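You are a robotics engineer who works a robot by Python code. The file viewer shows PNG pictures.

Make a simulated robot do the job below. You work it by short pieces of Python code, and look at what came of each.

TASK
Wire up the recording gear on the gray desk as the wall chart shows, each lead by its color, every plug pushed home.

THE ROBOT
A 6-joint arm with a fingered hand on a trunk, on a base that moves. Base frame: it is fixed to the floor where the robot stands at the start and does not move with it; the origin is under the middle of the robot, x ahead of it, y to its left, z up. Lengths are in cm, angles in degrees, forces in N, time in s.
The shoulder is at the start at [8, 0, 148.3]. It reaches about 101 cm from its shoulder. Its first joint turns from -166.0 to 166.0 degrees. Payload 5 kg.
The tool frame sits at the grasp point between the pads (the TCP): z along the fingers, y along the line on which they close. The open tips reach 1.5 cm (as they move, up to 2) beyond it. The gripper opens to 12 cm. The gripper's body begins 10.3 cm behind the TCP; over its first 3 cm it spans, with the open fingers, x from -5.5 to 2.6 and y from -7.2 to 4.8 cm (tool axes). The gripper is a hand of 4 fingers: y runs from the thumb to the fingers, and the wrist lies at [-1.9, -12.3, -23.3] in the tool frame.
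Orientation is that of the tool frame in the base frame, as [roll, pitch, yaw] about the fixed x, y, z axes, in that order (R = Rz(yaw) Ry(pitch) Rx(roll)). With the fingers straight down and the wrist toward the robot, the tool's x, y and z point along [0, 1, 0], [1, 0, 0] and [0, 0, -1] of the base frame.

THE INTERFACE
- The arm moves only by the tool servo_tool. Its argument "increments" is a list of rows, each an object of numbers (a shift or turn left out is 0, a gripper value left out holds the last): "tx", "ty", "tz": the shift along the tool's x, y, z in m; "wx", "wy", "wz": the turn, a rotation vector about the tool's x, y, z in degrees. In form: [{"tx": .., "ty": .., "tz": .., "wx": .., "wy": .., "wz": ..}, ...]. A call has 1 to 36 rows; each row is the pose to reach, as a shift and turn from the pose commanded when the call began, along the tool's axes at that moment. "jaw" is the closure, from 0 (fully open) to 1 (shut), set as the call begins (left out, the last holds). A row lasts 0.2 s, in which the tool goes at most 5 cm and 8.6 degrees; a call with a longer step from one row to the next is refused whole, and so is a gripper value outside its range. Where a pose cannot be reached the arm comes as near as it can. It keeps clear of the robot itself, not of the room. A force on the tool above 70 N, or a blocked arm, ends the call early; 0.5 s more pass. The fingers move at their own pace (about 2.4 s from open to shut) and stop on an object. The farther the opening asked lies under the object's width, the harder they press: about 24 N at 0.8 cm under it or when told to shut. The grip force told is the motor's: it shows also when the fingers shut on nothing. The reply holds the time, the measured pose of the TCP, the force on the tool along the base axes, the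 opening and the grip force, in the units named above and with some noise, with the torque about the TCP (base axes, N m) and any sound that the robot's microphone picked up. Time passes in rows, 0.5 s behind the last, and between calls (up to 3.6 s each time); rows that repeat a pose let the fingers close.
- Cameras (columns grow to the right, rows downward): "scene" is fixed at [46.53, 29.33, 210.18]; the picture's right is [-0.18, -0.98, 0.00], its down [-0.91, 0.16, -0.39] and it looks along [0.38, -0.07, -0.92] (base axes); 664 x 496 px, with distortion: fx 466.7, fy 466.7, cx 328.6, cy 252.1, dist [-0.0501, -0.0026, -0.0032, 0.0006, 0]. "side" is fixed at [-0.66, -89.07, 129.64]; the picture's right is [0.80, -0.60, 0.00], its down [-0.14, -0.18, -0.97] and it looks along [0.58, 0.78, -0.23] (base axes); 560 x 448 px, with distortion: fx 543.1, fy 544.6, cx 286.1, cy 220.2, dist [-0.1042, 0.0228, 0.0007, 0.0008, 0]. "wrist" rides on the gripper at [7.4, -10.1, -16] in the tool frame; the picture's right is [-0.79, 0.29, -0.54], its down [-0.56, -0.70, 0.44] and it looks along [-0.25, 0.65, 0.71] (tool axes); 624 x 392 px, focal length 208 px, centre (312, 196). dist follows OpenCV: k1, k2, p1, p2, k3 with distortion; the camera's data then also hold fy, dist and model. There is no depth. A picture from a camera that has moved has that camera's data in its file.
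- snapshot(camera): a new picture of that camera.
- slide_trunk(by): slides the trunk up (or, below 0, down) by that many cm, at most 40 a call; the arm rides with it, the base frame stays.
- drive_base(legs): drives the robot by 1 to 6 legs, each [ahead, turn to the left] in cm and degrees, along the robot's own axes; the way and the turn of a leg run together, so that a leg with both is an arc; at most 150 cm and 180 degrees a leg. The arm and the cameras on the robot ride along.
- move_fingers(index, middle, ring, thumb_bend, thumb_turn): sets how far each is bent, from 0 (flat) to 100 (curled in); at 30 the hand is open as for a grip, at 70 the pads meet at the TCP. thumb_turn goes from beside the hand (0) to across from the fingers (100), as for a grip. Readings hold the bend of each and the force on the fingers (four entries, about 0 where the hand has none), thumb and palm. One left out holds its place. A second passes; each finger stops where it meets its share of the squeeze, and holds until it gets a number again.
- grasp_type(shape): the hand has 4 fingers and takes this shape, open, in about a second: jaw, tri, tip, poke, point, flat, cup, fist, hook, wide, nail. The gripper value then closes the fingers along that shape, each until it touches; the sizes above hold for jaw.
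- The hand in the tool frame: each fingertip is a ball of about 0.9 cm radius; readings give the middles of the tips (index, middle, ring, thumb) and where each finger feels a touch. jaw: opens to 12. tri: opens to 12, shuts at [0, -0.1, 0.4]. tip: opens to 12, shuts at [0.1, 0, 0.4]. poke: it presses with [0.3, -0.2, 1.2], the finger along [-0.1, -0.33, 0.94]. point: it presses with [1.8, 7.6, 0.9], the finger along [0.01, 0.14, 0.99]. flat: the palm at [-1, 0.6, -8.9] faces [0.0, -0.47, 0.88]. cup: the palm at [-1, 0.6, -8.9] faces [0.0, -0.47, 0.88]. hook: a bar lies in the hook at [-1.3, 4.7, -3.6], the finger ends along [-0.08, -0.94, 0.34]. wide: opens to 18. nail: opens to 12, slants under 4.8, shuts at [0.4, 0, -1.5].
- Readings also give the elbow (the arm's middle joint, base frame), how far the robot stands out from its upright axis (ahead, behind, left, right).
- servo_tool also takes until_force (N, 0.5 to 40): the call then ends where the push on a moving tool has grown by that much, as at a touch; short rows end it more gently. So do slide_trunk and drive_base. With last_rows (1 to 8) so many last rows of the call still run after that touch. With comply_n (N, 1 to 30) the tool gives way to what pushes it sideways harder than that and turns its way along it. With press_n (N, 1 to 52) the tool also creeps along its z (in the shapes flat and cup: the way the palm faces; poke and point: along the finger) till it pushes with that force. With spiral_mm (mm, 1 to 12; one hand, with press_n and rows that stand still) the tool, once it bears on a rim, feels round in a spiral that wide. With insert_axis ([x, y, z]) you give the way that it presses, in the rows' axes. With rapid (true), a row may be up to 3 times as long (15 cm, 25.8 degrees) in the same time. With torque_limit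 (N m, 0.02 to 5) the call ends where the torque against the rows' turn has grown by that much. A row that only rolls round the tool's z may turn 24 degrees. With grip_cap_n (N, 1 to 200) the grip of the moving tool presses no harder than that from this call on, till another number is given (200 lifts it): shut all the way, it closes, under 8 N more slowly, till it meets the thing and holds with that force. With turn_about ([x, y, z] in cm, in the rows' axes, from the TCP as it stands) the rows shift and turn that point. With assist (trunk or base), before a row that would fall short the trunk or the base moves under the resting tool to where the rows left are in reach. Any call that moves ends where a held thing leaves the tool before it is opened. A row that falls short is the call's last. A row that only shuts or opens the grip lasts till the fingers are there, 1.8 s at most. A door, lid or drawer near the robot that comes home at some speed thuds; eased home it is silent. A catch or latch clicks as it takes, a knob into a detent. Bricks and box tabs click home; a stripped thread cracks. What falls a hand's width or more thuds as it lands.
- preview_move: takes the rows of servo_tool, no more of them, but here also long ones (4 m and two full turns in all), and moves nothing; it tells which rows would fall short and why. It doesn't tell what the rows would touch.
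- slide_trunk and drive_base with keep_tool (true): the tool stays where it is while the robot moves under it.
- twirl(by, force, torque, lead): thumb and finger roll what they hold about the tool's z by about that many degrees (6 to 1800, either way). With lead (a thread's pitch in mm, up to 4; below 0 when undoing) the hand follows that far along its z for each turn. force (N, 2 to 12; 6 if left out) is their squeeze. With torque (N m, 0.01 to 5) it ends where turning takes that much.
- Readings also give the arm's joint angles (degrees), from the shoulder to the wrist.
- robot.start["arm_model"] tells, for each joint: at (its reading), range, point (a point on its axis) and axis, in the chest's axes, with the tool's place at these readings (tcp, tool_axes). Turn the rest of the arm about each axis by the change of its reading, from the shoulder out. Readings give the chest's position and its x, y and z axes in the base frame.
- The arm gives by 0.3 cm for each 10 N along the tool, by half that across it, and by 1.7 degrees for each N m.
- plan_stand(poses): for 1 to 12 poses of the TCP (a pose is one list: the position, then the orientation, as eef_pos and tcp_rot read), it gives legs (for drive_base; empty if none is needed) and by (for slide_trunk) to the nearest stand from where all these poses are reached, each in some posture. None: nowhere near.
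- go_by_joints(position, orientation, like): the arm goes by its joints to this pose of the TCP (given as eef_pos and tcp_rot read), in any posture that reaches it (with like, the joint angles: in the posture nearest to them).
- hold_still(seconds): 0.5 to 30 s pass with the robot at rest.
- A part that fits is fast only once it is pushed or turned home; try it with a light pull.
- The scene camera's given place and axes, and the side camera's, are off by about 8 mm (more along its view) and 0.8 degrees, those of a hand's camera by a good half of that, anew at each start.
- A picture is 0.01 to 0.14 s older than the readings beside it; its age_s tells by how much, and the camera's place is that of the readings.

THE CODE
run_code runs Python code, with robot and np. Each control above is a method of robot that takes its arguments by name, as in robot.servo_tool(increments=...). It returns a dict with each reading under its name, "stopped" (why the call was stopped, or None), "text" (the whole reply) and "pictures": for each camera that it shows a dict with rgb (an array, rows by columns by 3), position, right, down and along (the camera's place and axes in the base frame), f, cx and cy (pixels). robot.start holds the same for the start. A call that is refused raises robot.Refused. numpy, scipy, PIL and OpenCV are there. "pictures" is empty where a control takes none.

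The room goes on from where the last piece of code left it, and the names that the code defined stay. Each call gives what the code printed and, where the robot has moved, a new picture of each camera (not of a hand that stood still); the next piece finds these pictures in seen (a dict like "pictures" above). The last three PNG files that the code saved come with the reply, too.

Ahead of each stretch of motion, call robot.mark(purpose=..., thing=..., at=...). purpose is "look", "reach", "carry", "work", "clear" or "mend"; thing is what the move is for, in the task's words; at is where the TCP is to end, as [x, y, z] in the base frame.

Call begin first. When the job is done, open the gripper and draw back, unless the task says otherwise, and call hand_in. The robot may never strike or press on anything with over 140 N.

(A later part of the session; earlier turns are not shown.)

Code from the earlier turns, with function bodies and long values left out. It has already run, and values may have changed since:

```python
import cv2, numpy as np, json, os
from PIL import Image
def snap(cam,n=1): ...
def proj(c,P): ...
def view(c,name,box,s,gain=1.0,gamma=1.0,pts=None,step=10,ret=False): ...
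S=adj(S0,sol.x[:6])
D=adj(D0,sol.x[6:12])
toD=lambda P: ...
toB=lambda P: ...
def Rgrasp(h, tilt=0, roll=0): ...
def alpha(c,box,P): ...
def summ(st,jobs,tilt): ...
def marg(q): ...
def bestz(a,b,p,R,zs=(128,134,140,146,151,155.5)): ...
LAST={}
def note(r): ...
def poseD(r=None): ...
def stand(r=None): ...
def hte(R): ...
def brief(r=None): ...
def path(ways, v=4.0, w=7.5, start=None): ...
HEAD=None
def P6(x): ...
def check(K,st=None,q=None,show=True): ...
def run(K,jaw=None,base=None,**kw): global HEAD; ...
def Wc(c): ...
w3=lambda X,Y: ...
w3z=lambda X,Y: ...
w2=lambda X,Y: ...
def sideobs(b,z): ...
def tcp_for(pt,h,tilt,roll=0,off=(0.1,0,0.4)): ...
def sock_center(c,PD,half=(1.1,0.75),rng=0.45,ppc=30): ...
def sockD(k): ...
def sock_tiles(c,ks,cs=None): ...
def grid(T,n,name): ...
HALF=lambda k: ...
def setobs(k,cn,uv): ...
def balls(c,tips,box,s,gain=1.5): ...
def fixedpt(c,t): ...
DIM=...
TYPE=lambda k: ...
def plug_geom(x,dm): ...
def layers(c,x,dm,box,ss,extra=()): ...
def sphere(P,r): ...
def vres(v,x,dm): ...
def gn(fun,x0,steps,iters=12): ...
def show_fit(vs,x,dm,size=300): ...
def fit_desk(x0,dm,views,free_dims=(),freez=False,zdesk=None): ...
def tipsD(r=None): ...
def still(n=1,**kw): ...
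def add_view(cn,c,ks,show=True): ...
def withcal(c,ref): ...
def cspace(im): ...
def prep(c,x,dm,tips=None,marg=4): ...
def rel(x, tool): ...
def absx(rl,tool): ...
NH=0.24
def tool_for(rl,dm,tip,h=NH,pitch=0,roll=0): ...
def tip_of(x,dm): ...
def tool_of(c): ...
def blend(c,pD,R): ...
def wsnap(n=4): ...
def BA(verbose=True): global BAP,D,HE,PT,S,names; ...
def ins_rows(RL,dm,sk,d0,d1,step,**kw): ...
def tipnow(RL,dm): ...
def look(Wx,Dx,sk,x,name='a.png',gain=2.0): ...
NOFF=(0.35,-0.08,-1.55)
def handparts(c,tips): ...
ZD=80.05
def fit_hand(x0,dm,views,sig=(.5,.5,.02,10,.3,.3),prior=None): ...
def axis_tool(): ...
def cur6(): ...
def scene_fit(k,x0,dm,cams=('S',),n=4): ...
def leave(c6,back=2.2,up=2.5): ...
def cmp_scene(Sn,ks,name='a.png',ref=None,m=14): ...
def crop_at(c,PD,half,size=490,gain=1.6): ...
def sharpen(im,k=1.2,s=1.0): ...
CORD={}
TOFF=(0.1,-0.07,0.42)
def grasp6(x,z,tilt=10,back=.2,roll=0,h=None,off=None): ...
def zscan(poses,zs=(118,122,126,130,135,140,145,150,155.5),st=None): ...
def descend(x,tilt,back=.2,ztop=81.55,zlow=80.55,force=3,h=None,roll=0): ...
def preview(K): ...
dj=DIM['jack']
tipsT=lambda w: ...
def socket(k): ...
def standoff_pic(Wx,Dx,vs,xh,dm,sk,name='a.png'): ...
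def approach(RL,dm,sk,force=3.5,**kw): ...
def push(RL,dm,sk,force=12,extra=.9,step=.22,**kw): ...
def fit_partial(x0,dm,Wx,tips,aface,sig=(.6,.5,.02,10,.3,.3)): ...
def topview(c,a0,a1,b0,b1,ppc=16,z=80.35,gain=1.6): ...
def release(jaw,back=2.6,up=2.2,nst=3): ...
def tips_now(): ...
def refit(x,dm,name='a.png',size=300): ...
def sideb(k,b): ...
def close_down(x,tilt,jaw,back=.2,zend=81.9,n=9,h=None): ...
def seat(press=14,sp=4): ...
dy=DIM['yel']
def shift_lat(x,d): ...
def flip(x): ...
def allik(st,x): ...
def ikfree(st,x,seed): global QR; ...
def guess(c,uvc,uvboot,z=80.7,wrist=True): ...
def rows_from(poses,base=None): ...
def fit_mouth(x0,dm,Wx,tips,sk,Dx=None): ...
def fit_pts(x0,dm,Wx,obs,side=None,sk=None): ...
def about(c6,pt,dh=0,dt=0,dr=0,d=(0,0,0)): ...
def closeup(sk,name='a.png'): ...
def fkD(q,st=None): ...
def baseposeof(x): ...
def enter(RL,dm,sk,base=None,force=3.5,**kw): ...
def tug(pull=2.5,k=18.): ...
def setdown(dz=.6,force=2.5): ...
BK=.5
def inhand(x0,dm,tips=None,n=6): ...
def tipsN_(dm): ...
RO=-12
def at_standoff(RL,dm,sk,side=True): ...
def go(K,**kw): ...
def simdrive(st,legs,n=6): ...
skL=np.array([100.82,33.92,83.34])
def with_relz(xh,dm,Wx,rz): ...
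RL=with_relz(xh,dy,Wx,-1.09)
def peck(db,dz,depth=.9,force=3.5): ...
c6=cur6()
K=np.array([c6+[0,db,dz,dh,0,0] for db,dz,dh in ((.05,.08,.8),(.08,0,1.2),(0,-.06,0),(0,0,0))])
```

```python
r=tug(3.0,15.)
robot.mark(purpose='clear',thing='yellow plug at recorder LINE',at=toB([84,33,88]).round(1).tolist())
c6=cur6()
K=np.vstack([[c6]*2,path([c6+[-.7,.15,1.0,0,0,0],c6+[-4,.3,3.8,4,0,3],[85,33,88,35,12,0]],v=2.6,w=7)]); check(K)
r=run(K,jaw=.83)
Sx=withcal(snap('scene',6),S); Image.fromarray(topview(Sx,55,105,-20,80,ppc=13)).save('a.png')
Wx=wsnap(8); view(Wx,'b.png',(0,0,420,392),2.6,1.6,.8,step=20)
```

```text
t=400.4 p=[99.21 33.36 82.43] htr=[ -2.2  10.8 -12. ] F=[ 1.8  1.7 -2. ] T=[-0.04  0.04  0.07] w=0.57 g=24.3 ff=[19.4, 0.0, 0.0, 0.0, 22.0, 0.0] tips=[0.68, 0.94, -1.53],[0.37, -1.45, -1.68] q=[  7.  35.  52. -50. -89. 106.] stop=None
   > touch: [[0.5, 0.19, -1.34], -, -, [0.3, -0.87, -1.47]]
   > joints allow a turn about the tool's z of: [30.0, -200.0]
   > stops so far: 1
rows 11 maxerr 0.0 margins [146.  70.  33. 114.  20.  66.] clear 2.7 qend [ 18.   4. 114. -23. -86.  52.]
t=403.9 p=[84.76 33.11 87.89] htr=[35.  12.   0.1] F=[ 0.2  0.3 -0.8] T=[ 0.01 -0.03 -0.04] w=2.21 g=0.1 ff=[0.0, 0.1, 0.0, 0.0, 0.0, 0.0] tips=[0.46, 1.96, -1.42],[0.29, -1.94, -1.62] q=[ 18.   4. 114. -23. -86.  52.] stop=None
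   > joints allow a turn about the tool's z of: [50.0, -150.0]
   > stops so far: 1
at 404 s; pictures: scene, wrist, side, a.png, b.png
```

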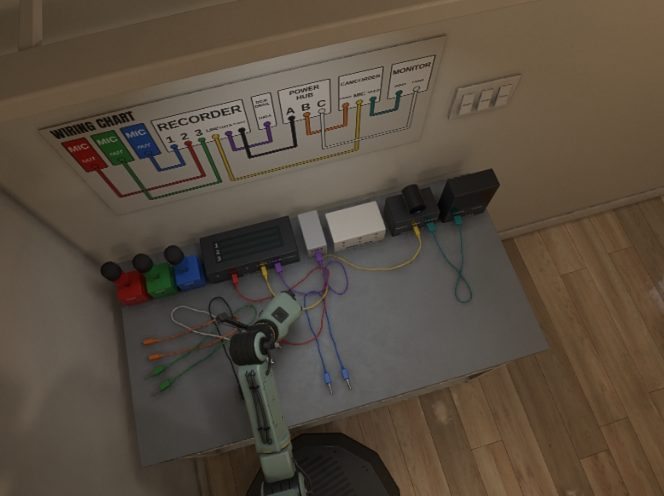

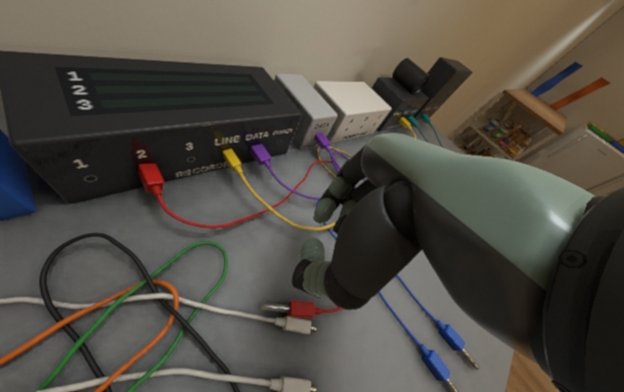

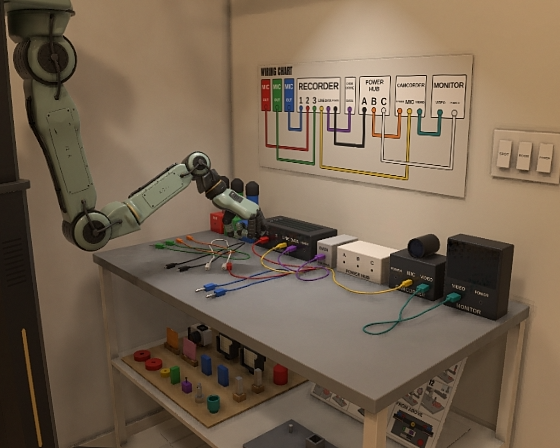

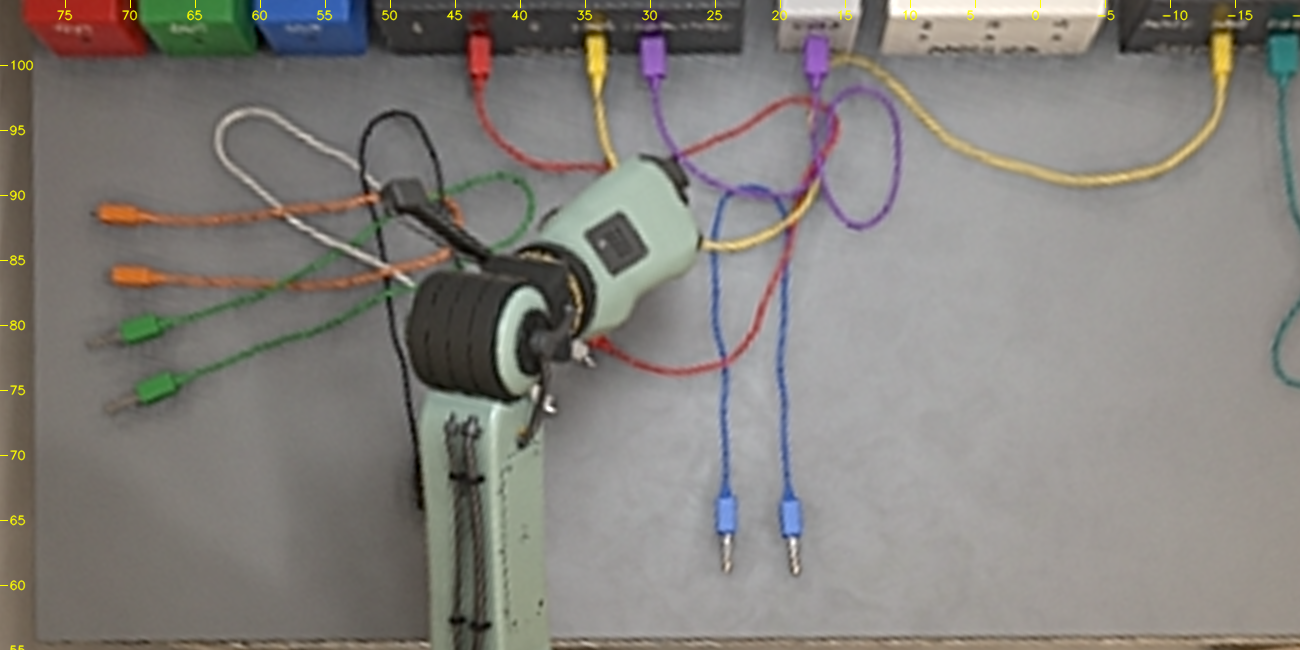

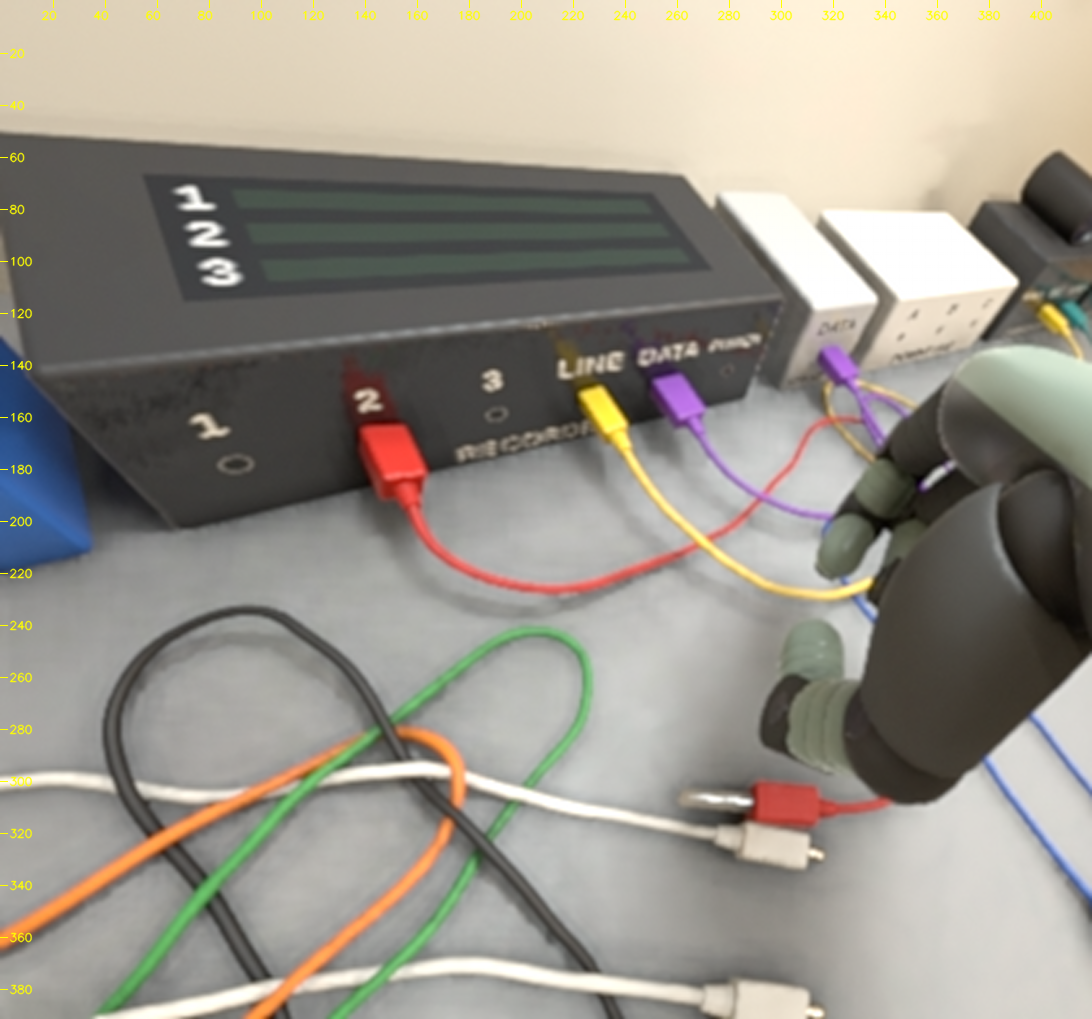

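```python
Wx=wsnap(16); Ws=dict(Wx); Ws['rgb']=sharpen(Wx['rgb'].astype(np.float32),.7)
view(Ws,'a.png',(20,255,240,392),6,1.7,.8,step=10)
Image.fromarray(topview(Wc(Wx),72,100,30,56,ppc=36,z=80.4,gain=1.8)).save('b.png'); Wweave=Wx
for k in ('wh','gr','bk','or'): print(k,toD(CORD[k])[:,:2].round(1).tolist() if CORD[k][0,2]>70 and abs(CORD[k][0,1])>0 else CORD[k])
```

```text
wh [[83.0, 29.4], [85.8, 31.9], [89.1, 34.5], [91.4, 36.2], [92.3, 37.1], [93.8, 39.5], [94.8, 41.5], [96.4, 43.0], [97.5, 44.2], [99.3, 47.1], [101.5, 49.9], [101.9, 52.2], [100.6, 53.8], [98.3, 53.7], [96.3, 51.9], [93.9, 49.5], [92.7, 48.2], [90.8, 44.9], [88.9, 41.9], [87.4, 40.2], [85.4, 37.6], [82.4, 35.4], [79.5, 32.7]]
gr [[86.4, 59.9], [86.8, 56.9], [87.4, 53.2], [88.4, 50.3], [89.4, 47.7], [90.9, 44.8], [92.4, 42.3], [93.8, 39.5], [94.4, 37.3], [95.3, 34.3], [95.4, 32.1], [94.1, 30.6], [92.1, 30.5], [90.3, 31.6], [89.2, 34.5], [88.6, 36.6], [87.4, 40.2], [87.0, 42.1], [85.8, 44.8], [84.3, 48.4], [83.6, 52.5], [82.4, 56.1], [81.8, 58.9]]
bk [[73.8, 35.6], [78.4, 35.4], [82.4, 35.4], [85.5, 35.9], [88.6, 36.6], [90.1, 36.8], [92.2, 37.1], [94.1, 37.3], [96.8, 37.6], [99.7, 38.5], [100.6, 39.6], [100.4, 41.3], [98.8, 42.8], [96.4, 43.1], [94.4, 42.8], [92.4, 42.3], [88.9, 42.0], [87.0, 42.1], [83.7, 41.9], [81.0, 41.4], [77.2, 41.2], [73.0, 40.9]]
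or [[94.6, 60.8], [94.1, 57.8], [93.9, 53.8], [94.0, 49.5], [94.0, 46.1], [94.4, 42.8], [94.4, 40.0], [93.9, 37.4], [92.7, 36.3], [91.1, 36.2], [89.7, 37.0], [89.0, 38.9], [88.6, 41.7], [88.2, 45.4], [88.5, 50.2], [89.0, 55.0], [89.9, 60.2]]
at 404 s; pictures: a.png, b.png
```

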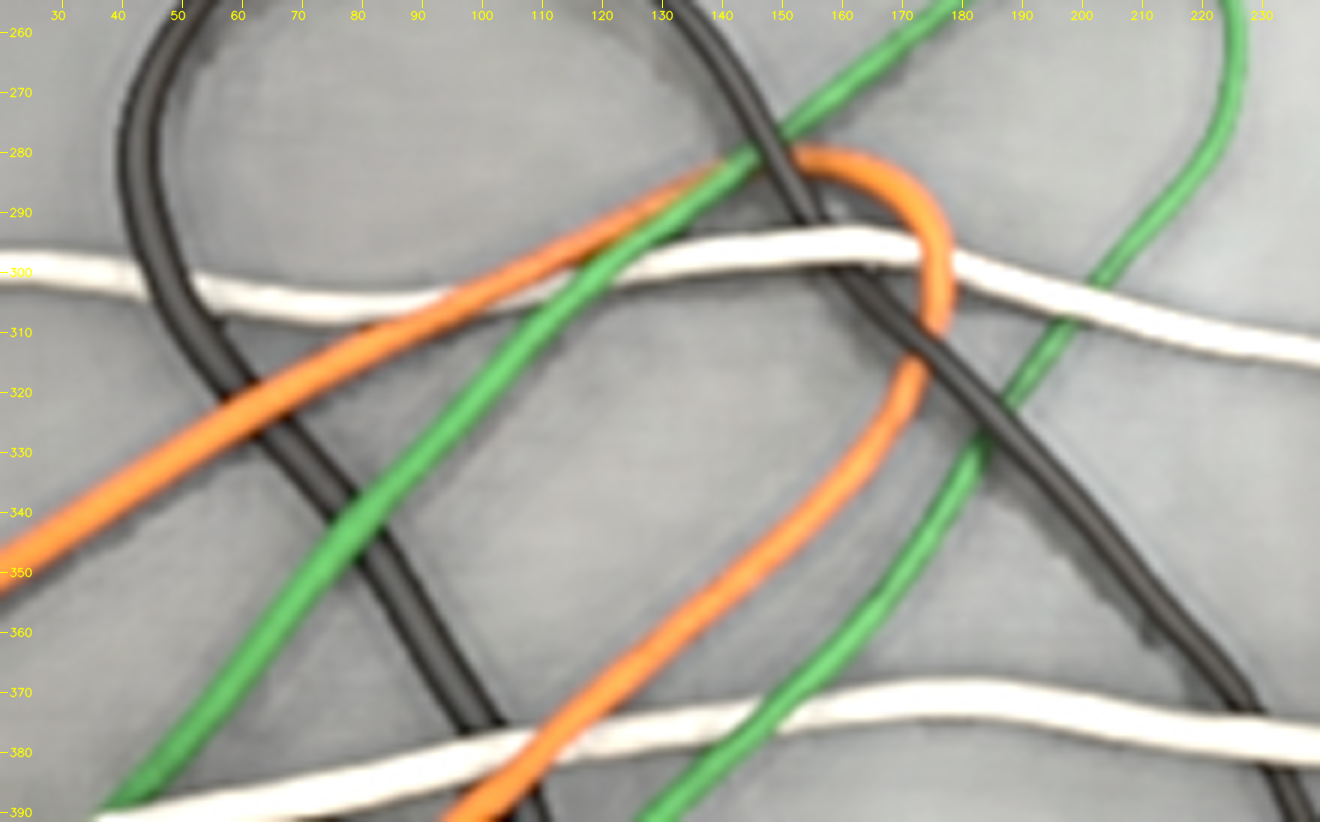

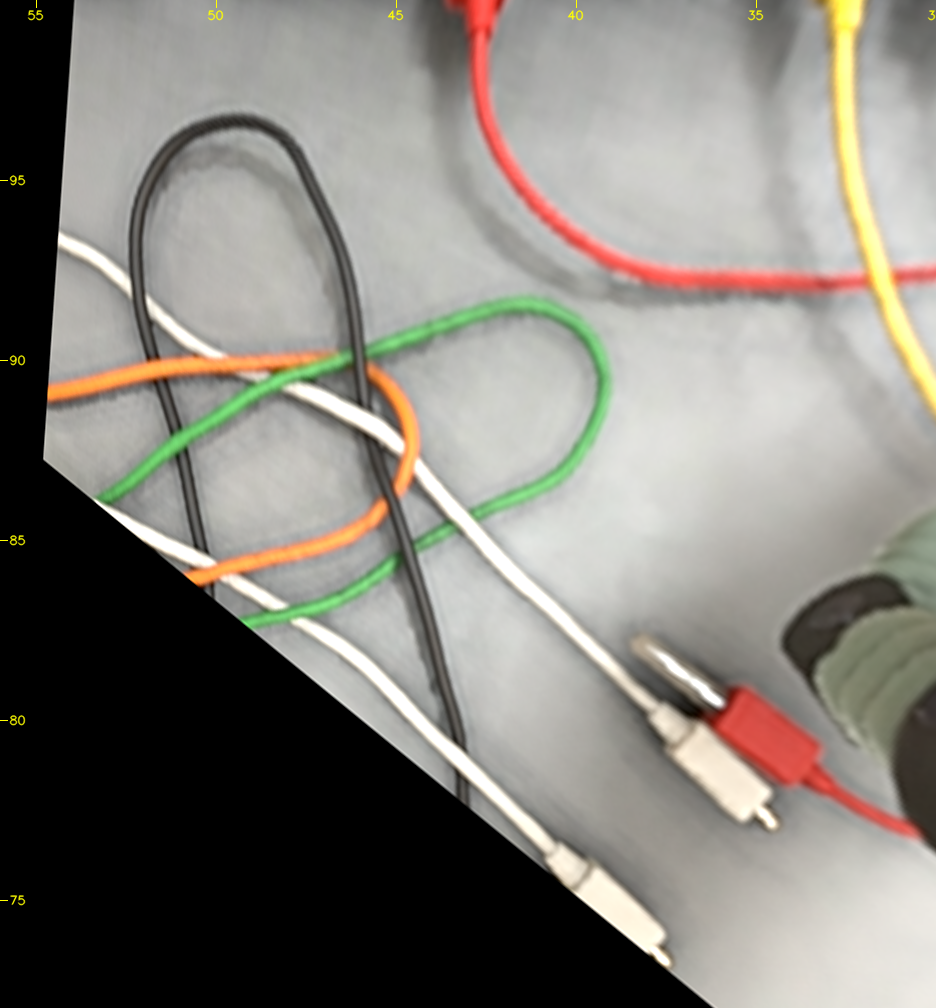

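```python
DIM['dc']=[2.8,1.14,.95,.9,.5,.5,1.0,.4,.27]; dd=DIM['dc']
gr=guess(Wx,(301.5,309),(318,310),z=81.0); gw=guess(Wx,(298,324.5),(281,320.5),z=80.8); print(gr.round(1),gw.round(1))
xr,_,vs=fit_desk(gr,dj,[(Wx,tips_now())],zdesk=ZD); T=show_fit(vs,xr,dj)
xw1,_,vs=fit_desk(gw,dd,[(Wx,tips_now())],zdesk=ZD); T+=show_fit(vs,xw1,dd); grid(T,2,'a.png'); print(xr.round(2),xw1.round(2))
skR=socket('micR'); print(skR)
def RLT(tilt,back=.3,dz=.28):
    x=np.array([0,0,80.68,0,0,0.]); g=grasp6(x,80.68+dz,tilt,back=back,off=TOFF); return rel(x,P6(g))
zscan([(f't{t} r{r_}',tool_for(RLT(t),dj,skR+[3.2,0,0],roll=r_)) for t in (18,22) for r_ in (18,22,26)]+[('so',tool_for(RLT(20),dj,skR+[-1.3,0,0],roll=22))],zs=(130,133,136,138,140,142,144))
```

```text
[79.6 35.  80.5 53.8  0.   0. ] [  78.6   36.1   80.5 -136.5    0.     0. ]
[79.61 34.97 80.68 52.25  0.    0.  ] [  78.65   36.17   80.52 -134.51    0.      0.  ]
[100.70045701  72.30224711  83.33      ]
t18 r18 130:17/1 133:22/1 136:27/1 138:24/1 140:16/1 142:-- 144:--
t18 r22 130:17/2 133:22/2 136:26/2 138:30/2 140:24/2 142:17/2 144:--
t18 r26 130:18/3 133:22/3 136:27/3 138:30/3 140:30/3 142:24/3 144:16/3
t22 r18 130:18/1 133:22/1 136:27/1 138:29/1 140:23/1 142:14/1 144:--
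t22 r22 130:18/2 133:23/2 136:27/2 138:31/2 140:29/2 142:23/2 144:14/2
t22 r26 130:19/3 133:23/3 136:28/3 138:31/3 140:34/3 142:29/3 144:23/3
so 130:11/3 133:15/3 136:20/3 138:23/3 140:26/3 142:29/3 144:33/3
at 404 s; pictures: a.png
```

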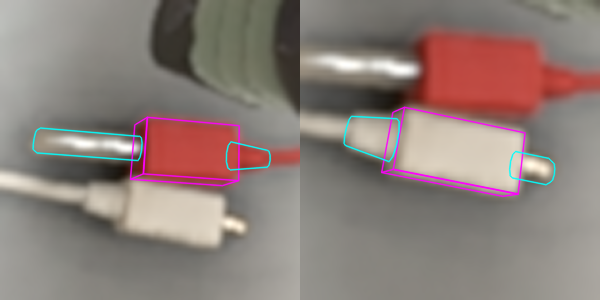

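```python
import inspect
Sx=withcal(snap('scene',8),S); 
Image.fromarray(topview(Sx,55,105,-40,82,ppc=11)).save('a.png')
Wx=wsnap(6)
view(Wx,'b.png',(0,0,624,392),2,1.4,.85,step=50)
brief(); print(stand(), xr, xw1, TOFF, NOFF, dj, dd, BK, RO, NH, HEAD)
```

```text
t=403.9 p=[84.76 33.11 87.89] htr=[35.  12.   0.1] F=[ 0.2  0.3 -0.8] T=[ 0.01 -0.03 -0.04] w=2.21 g=0.1 ff=[0.0, 0.1, 0.0, 0.0, 0.0, 0.0] tips=[0.46, 1.96, -1.42],[0.29, -1.94, -1.62] q=[ 18.   4. 114. -23. -86.  52.] stop=None
   > joints allow a turn about the tool's z of: [50.0, -150.0]
   > stops so far: 1
(np.float64(25.975129934915383), np.float64(38.1956231113496), np.float64(16.07582836059448), np.float64(138.31)) [79.61269909 34.97418811 80.685      52.25000962  0.          0.        ] [  78.64834718   36.16806231   80.525      -134.51314911    0.
    0.        ] (0.1, -0.07, 0.42) (0.35, -0.08, -1.55) [2.76, 1.38, 1.27, 2.9, 0.6, 0.6, 1.15, 0.36, 0.22] [2.8, 1.14, 0.95, 0.9, 0.5, 0.5, 1.0, 0.4, 0.27] 0.5 -12 0.24 35.0
at 404 s; pictures: a.png, b.png
```

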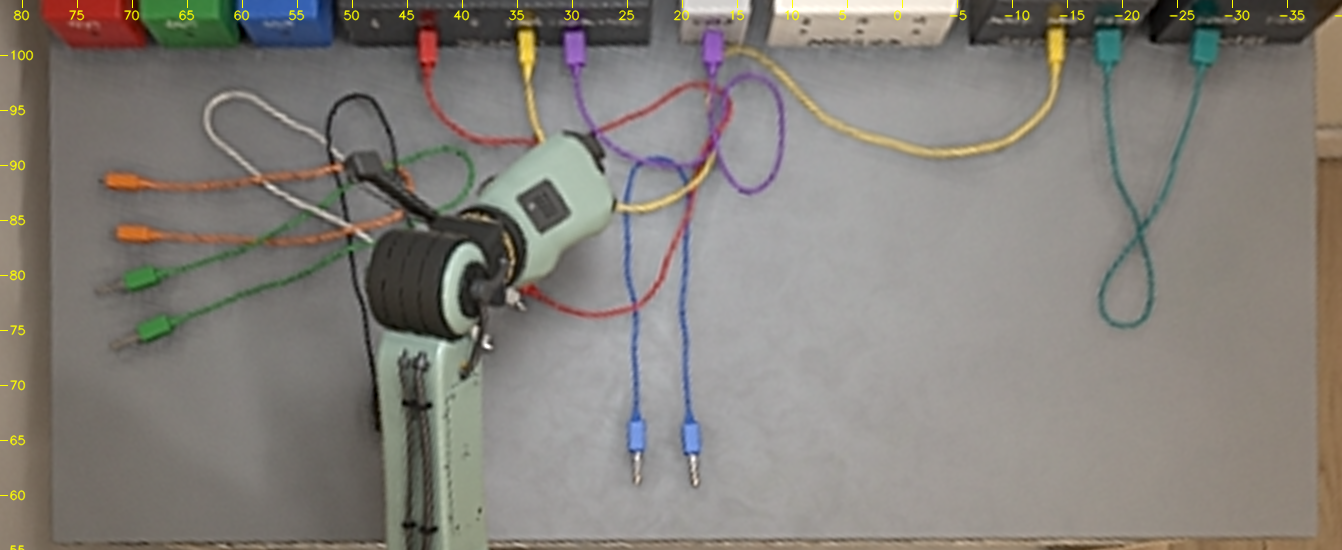

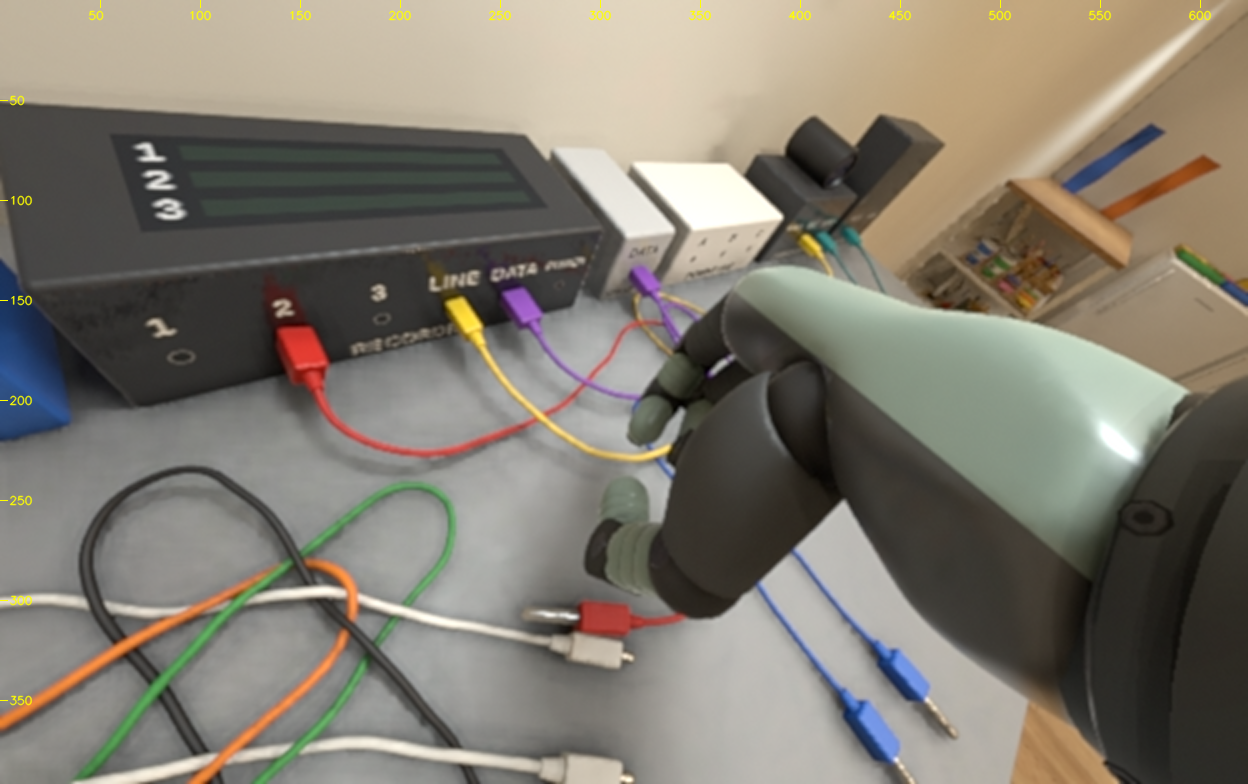

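```python
u_=np.array([np.cos(np.radians(52.3)),np.sin(np.radians(52.3)),0]); l_=np.array([-u_[1],u_[0],0])
Rg=Rgrasp(52.3,20,0)
th=np.array([0.03,-2.4,0.35])
tgt=xr[:3]+.3*l_+[0,0,.635+.9]
G=np.r_[tgt-Rg@th,52.3,20,0]
K=path([G+[0,0,1.2,0,0,0]],v=2,w=6); check(K); print(G)
robot.mark(purpose='reach',thing='red plug',at=toB(G[:3]).round(1).tolist())
r=note(robot.grasp_type(shape='tip')); brief(r)
K=path([G+[0,0,1.2,0,0,0]],v=1.2,w=3); r=go(K,jaw=.79)
xr,Wx=refit(xr,dj,'a.png'); view(Wx,'b.png',(220,160,420,320),5,1.4,.85,step=20)
```

```text
rows 5 maxerr 0.0 margins [135.  59.  31. 144.  32. 121.] clear 15.2 qend [ 29.  -7. 116.  -1. -68.  32.]
[81.18382499 33.57296108 82.53863181 52.3        20.          0.        ]
t=404.8 p=[84.76 33.09 87.89] htr=[34.8 11.9  0. ] F=[-0.3 -0.8  0.6] T=[-0.   -0.01  0.02] w=11.43 g=0.1 ff=[0.1, 0.1, 0.0, 0.0, 0.1, 0.0] tips=[-0.09, 6.82, 0.26],[0.12, -6.76, 0.34] q=[ 18.   4. 114. -23. -86.  53.] stop=None
   > stops so far: 1
rows 8 maxerr 0.0 margins [135.  59.  31. 142.  31. 120.] clear 15.2 qend [ 29.  -7. 116.  -1. -68.  32.]
t=406.9 p=[81.11 33.64 83.95] htr=[52.3 20.1  0.3] F=[0.5 0.7 0. ] T=[-0.   -0.01 -0.01] w=2.67 g=0.1 ff=[0.0, 0.1, 0.0, 0.0, 0.0, 0.0] tips=[0.07, 1.94, 0.29],[-0.03, -2.06, 0.31] q=[ 29.  -7. 116.  -0. -69.  32.] stop=None
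   > joints allow a turn about the tool's z of: [70.0, -130.0]
   > stops so far: 1
refit [79.51 35.17 80.68 49.9   0.    0.  ] moved [-0.11  0.19 -2.35]
at 407 s; pictures: scene, wrist, side, a.png, b.png
```

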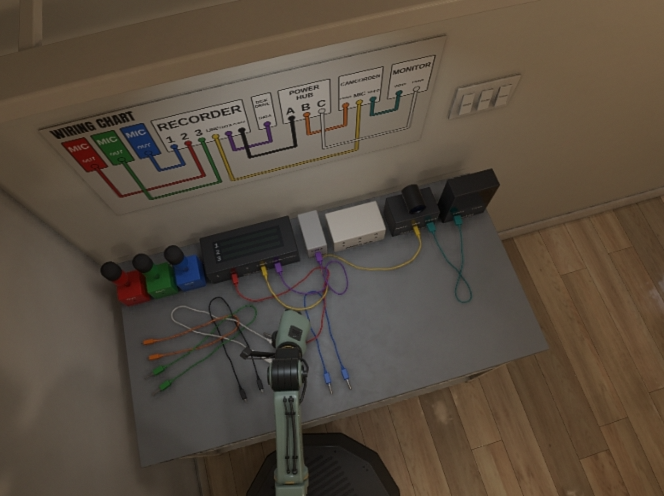

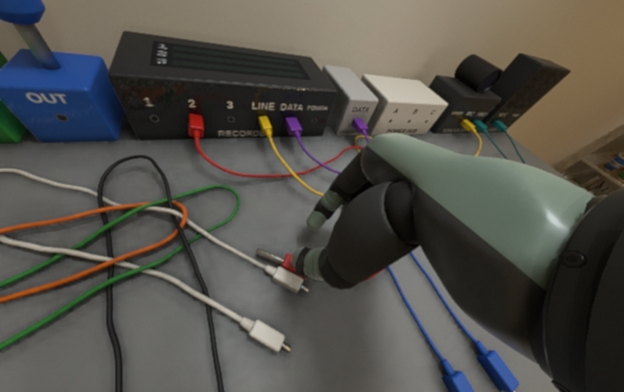

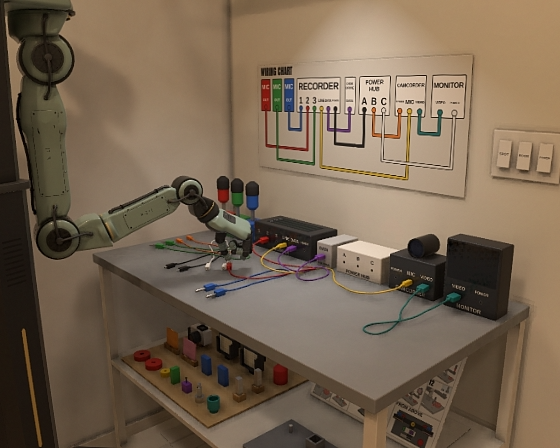

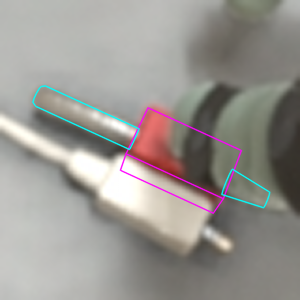

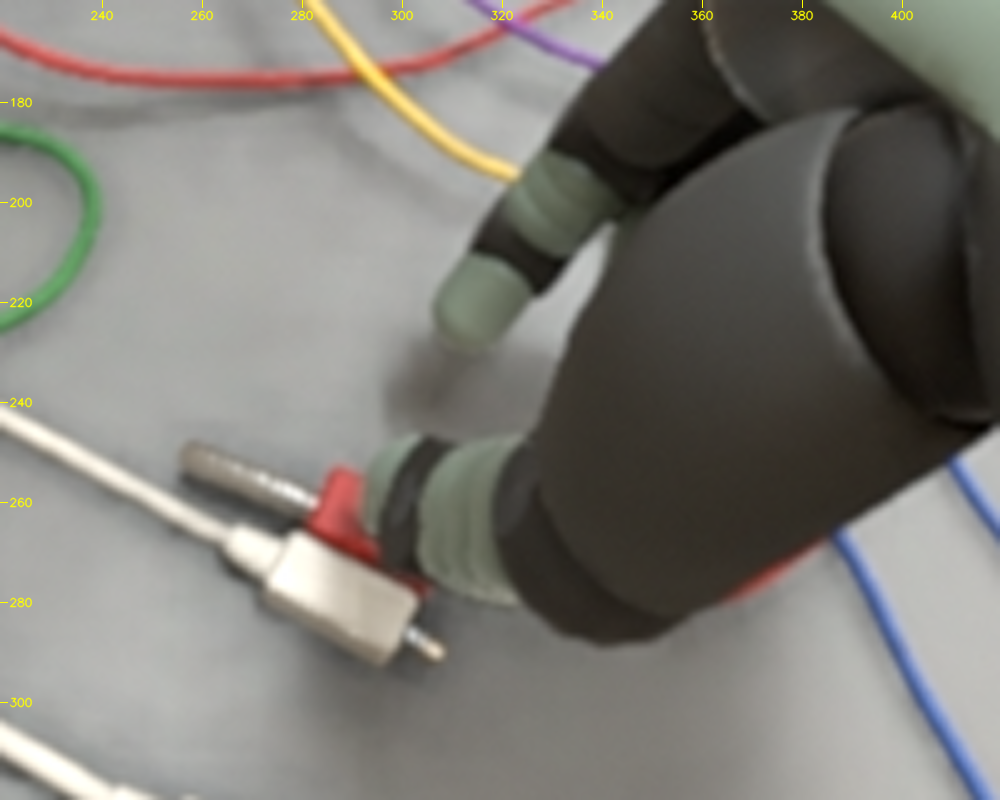

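```python
xr=np.array([79.6,35.0,80.685,52.,0,0])
th=np.array([-0.03,-2.06,0.31])
tgt=xr[:3]+.25*l_+[0,0,.635+.9]
G=np.r_[tgt-Rg@th,52.3,20,0]
robot.mark(purpose='work',thing='red plug: slide it clear of the white one',at=toB(G[:3]-3*l_).round(1).tolist())
c6=cur6()
K=np.array([c6+(G+[0,0,.5,0,0,0]-c6)*f for f in (.4,.8,1)]+[G+[0,0,d,0,0,0] for d in np.arange(.35,-.6,-.15)])
r=run(K,until_force=2.0); print(G)
```

```text
t=408.2 p=[80.98 33.62 83.16] htr=[52.2 20.1 -0.3] F=[1.  0.  0.3] T=[-0.01  0.01  0.04] w=2.72 g=0.1 ff=[0.0, 0.0, 0.1, 0.0, 0.3, 0.0] tips=[0.07, 2.13, 0.48],[0.06, -2.36, 0.31] q=[ 28.  -7. 115.  -1. -66.  32.] stop=stopped in row 4: the force on the tool changed by as much as was asked; the commanded pose now lies on the row's line, as far along as the tool got
   > joints allow a turn about the tool's z of: [70.0, -140.0]
   > stops so far: 1
   > stopped in row 4: the force on the tool changed by as much as was asked; the commanded pose now lies on the row's line, as far along as the tool got
[80.9845161  33.83155081 82.52156532 52.3        20.          0.        ]
at 408 s; pictures: scene, wrist, side
```

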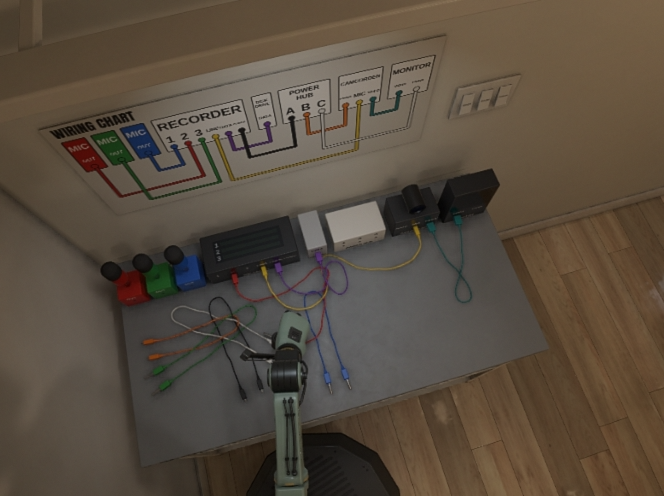

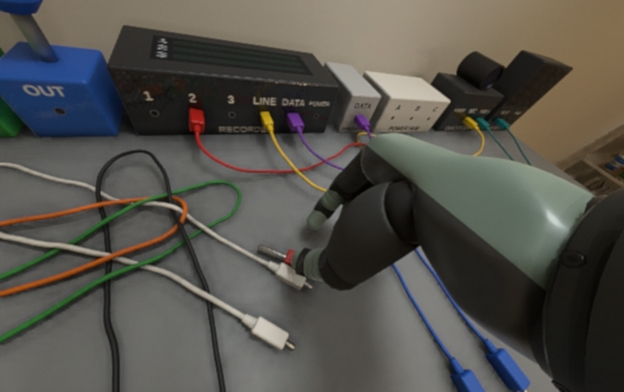

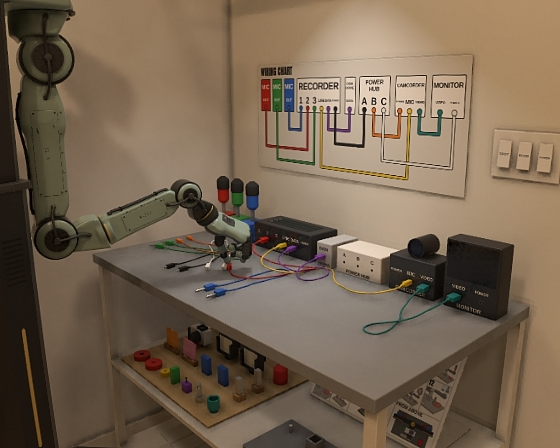

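```python
Dx=withcal(snap('side',8),D)
p,R=poseD(); tp=[p+R@np.array(LAST['fingertips'][i]) for i in (0,3)]; print(np.round(tp,2))
u=proj(D,toB(xr[:3]))[0].astype(int)
view(Dx,'a.png',(u[0]-30,u[1]-30,u[0]+30,u[1]+15),16,1.8,.8,pts=[proj(D,toB(t))[0] for t in tp]+[proj(D,toB(xr[:3]))[0]])
r=note(robot.hold_still(seconds=.5)); brief(r)
```

```text
[[82.81 32.5  82.74]
 [79.21 35.19 82.88]]
t=408.8 p=[80.98 33.62 83.16] htr=[52.2 20.1 -0.3] F=[ 0.4 -0.2  0.7] T=[ 0.01 -0.01  0.02] w=2.72 g=0.1 ff=[0.0, 0.0, 0.1, 0.0, 0.5, 0.0] tips=[0.07, 2.13, 0.48],[0.06, -2.36, 0.31] q=[ 28.  -7. 115.  -1. -66.  32.] stop=None
   > mean force: [-0.14, -0.25, 0.68]
   > touch: [-, -, -, [-0.66, -2.53, 1.38]]
   > stops so far: 1
at 409 s; pictures: scene, wrist, side, a.png
```

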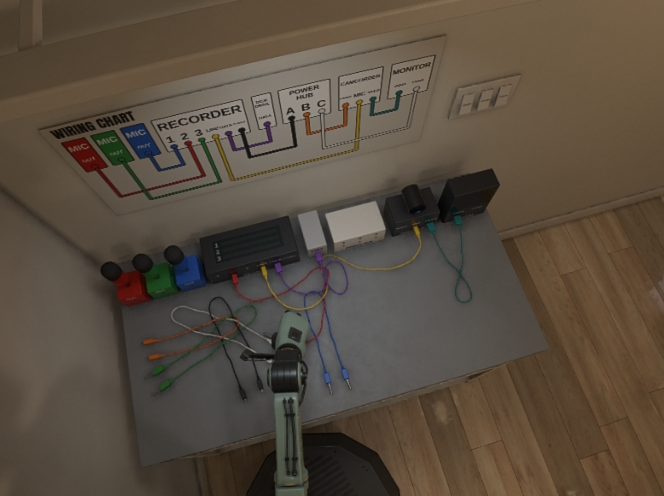

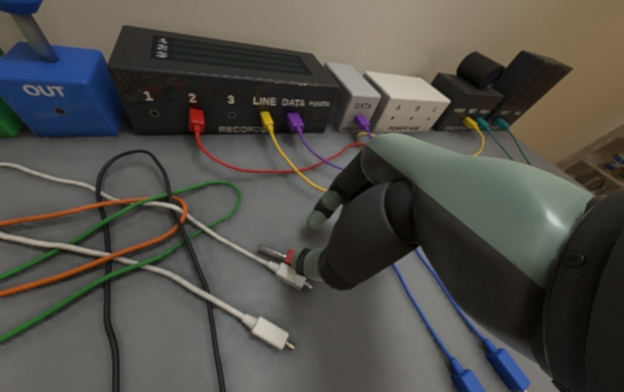

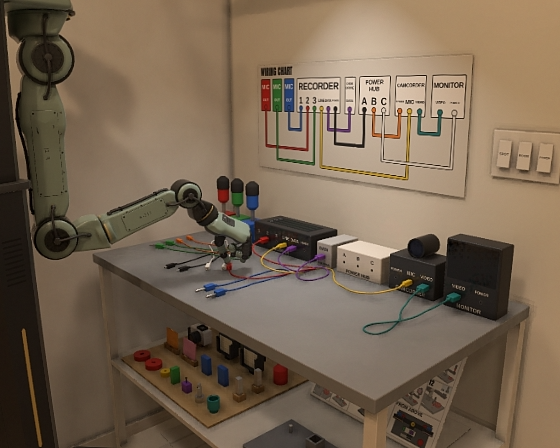

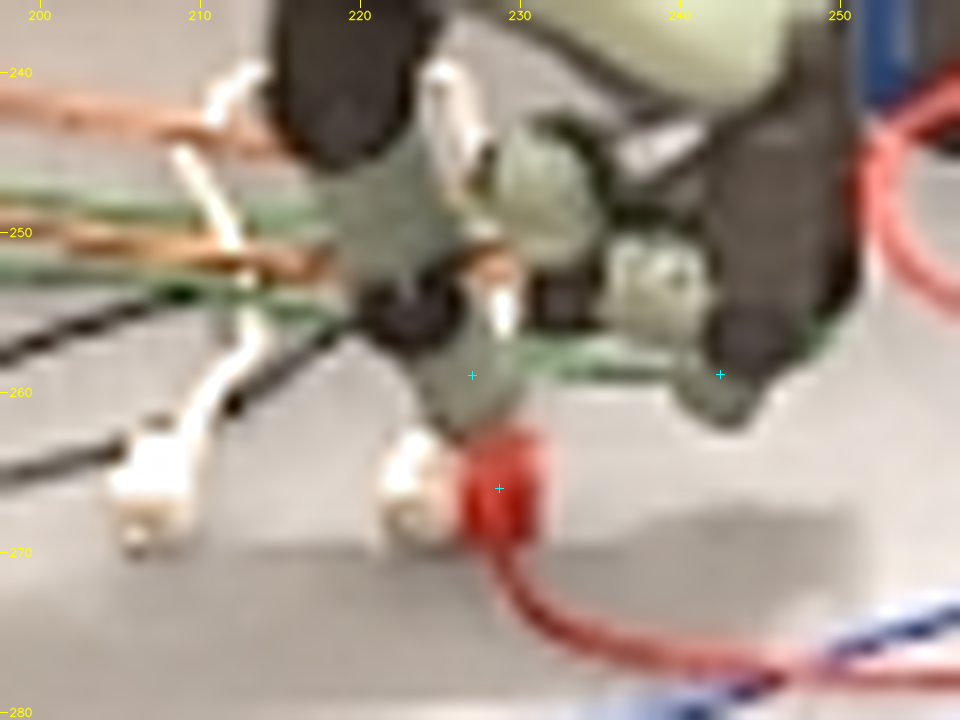

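```python
c6=cur6(); dn=(poseD()[1].T@np.array([0,0,-1.])).round(4).tolist()
K=np.array([c6+np.r_[-d*l_,0,0,0] for d in (0,.2,.6,1.1,1.7,2.3,2.8,3.15,3.3)])
r=run(K,press_n=2.5,insert_axis=dn)
Wx=wsnap(4); view(Wx,'b.png',(220,160,420,320),5,1.4,.85,step=20)
Dx=withcal(snap('side',8),D)
view(Dx,'a.png',(u[0]-30,u[1]-30,u[0]+40,u[1]+15),14,1.8,.8)
```

```text
t=411.1 p=[83.58 31.74 82.76] htr=[52.2 20.1 -0.3] F=[ 0.4 -0.  -0.1] T=[0.   0.01 0.01] w=2.71 g=0.0 ff=[0.0, 0.0, 0.0, 0.0, 0.0, 0.1] tips=[0.07, 2.13, 0.48],[0.06, -2.36, 0.31] q=[ 31.  -3. 111.   1. -66.  30.] stop=None
   > joints allow a turn about the tool's z of: [80.0, -140.0]
   > stops so far: 1
at 411 s; pictures: scene, wrist, side, b.png, a.png
```

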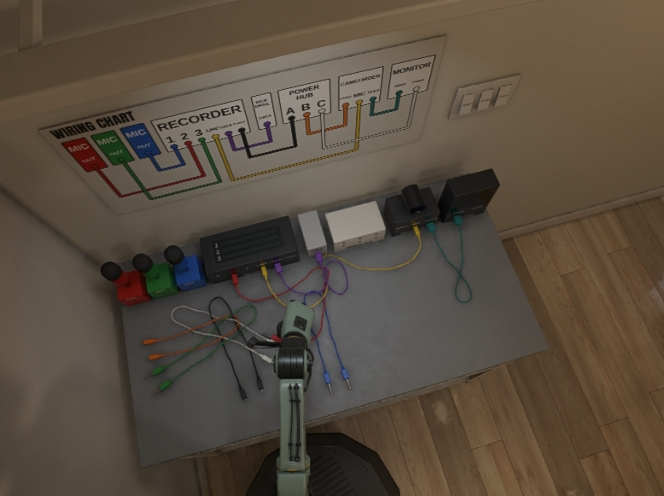

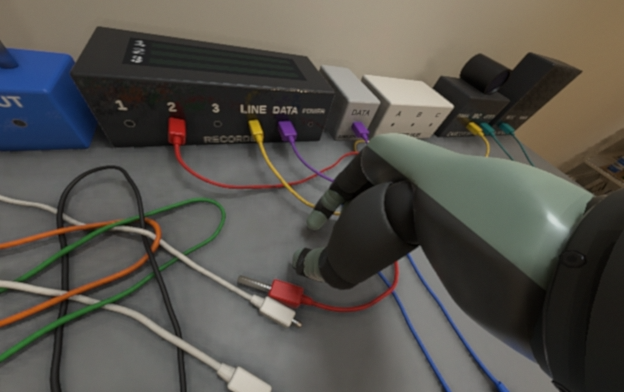

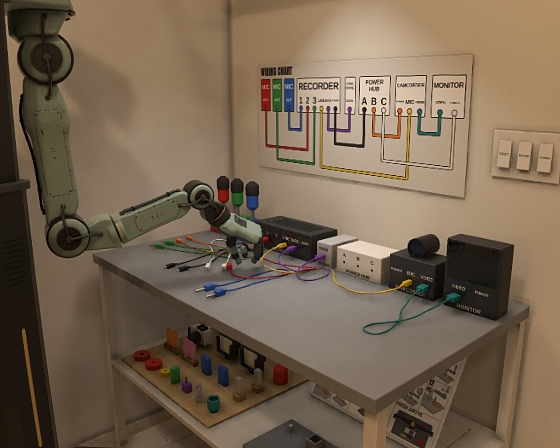

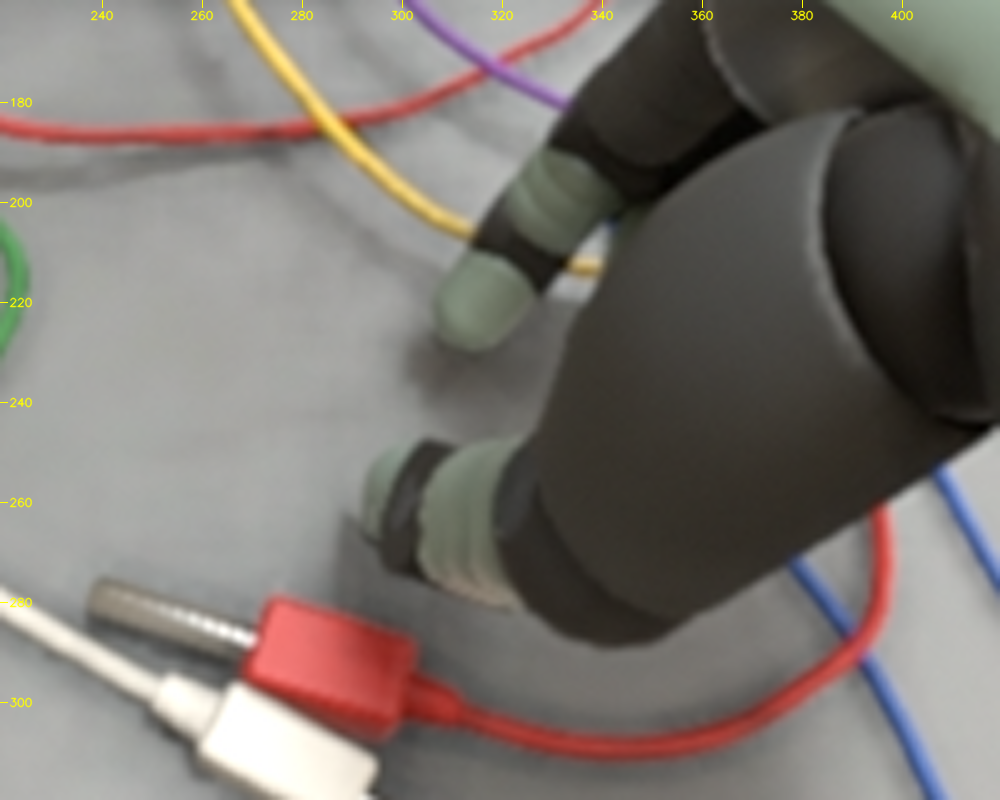

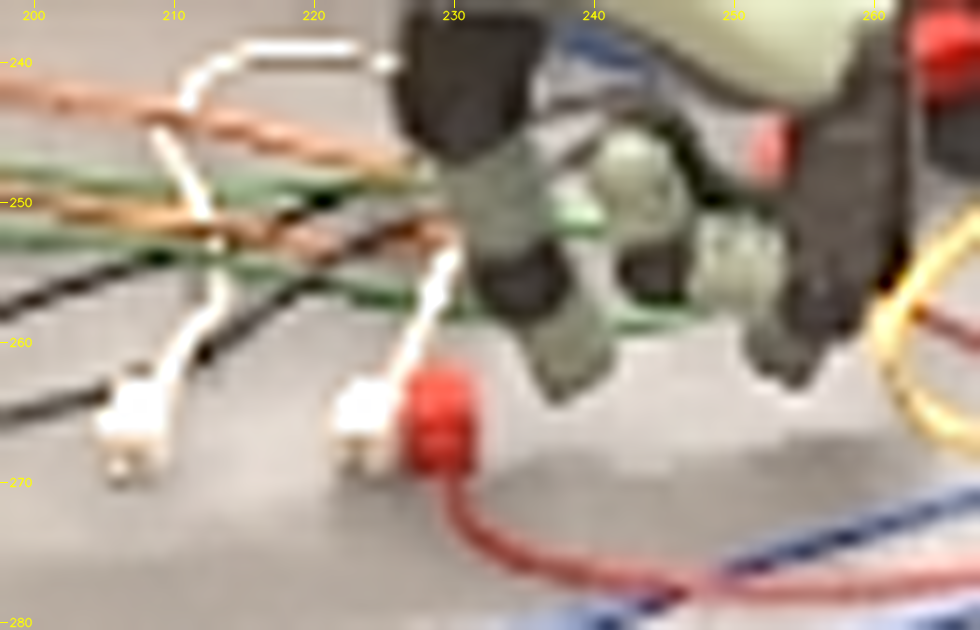

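```python
Wx=wsnap(6)
xr2,_,vs=fit_desk(xr,dj,[(Wx,tips_now())],zdesk=ZD); xw2,_,vs2=fit_desk(xw1,dd,[(Wx,tips_now())],zdesk=ZD)
print(xr2.round(2),xw2.round(2))
grid(show_fit(vs,xr2,dj,400)+show_fit(vs2,xw2,dd,400),2,'a.png')
Image.fromarray(topview(Wc(Wx),70,90,24,46,ppc=36,z=80.5,gain=1.3)).save('b.png')
u2=np.array([np.cos(np.radians(xr2[3])),np.sin(np.radians(xr2[3])),0]); l2=np.array([-u2[1],u2[0],0])
for q in (xw2[:3],tip_of(xw2,dd)): d=q-xr2[:3]; print(d@u2,d@l2)
```

```text
[79.85 35.11 80.68 55.62  0.    0.  ] [  78.72   36.19   80.52 -134.89    0.      0.  ]
0.24905772755229302 1.5456693010064075
-2.0123944575674924 1.9649949673052218
at 411 s; pictures: a.png, b.png
```

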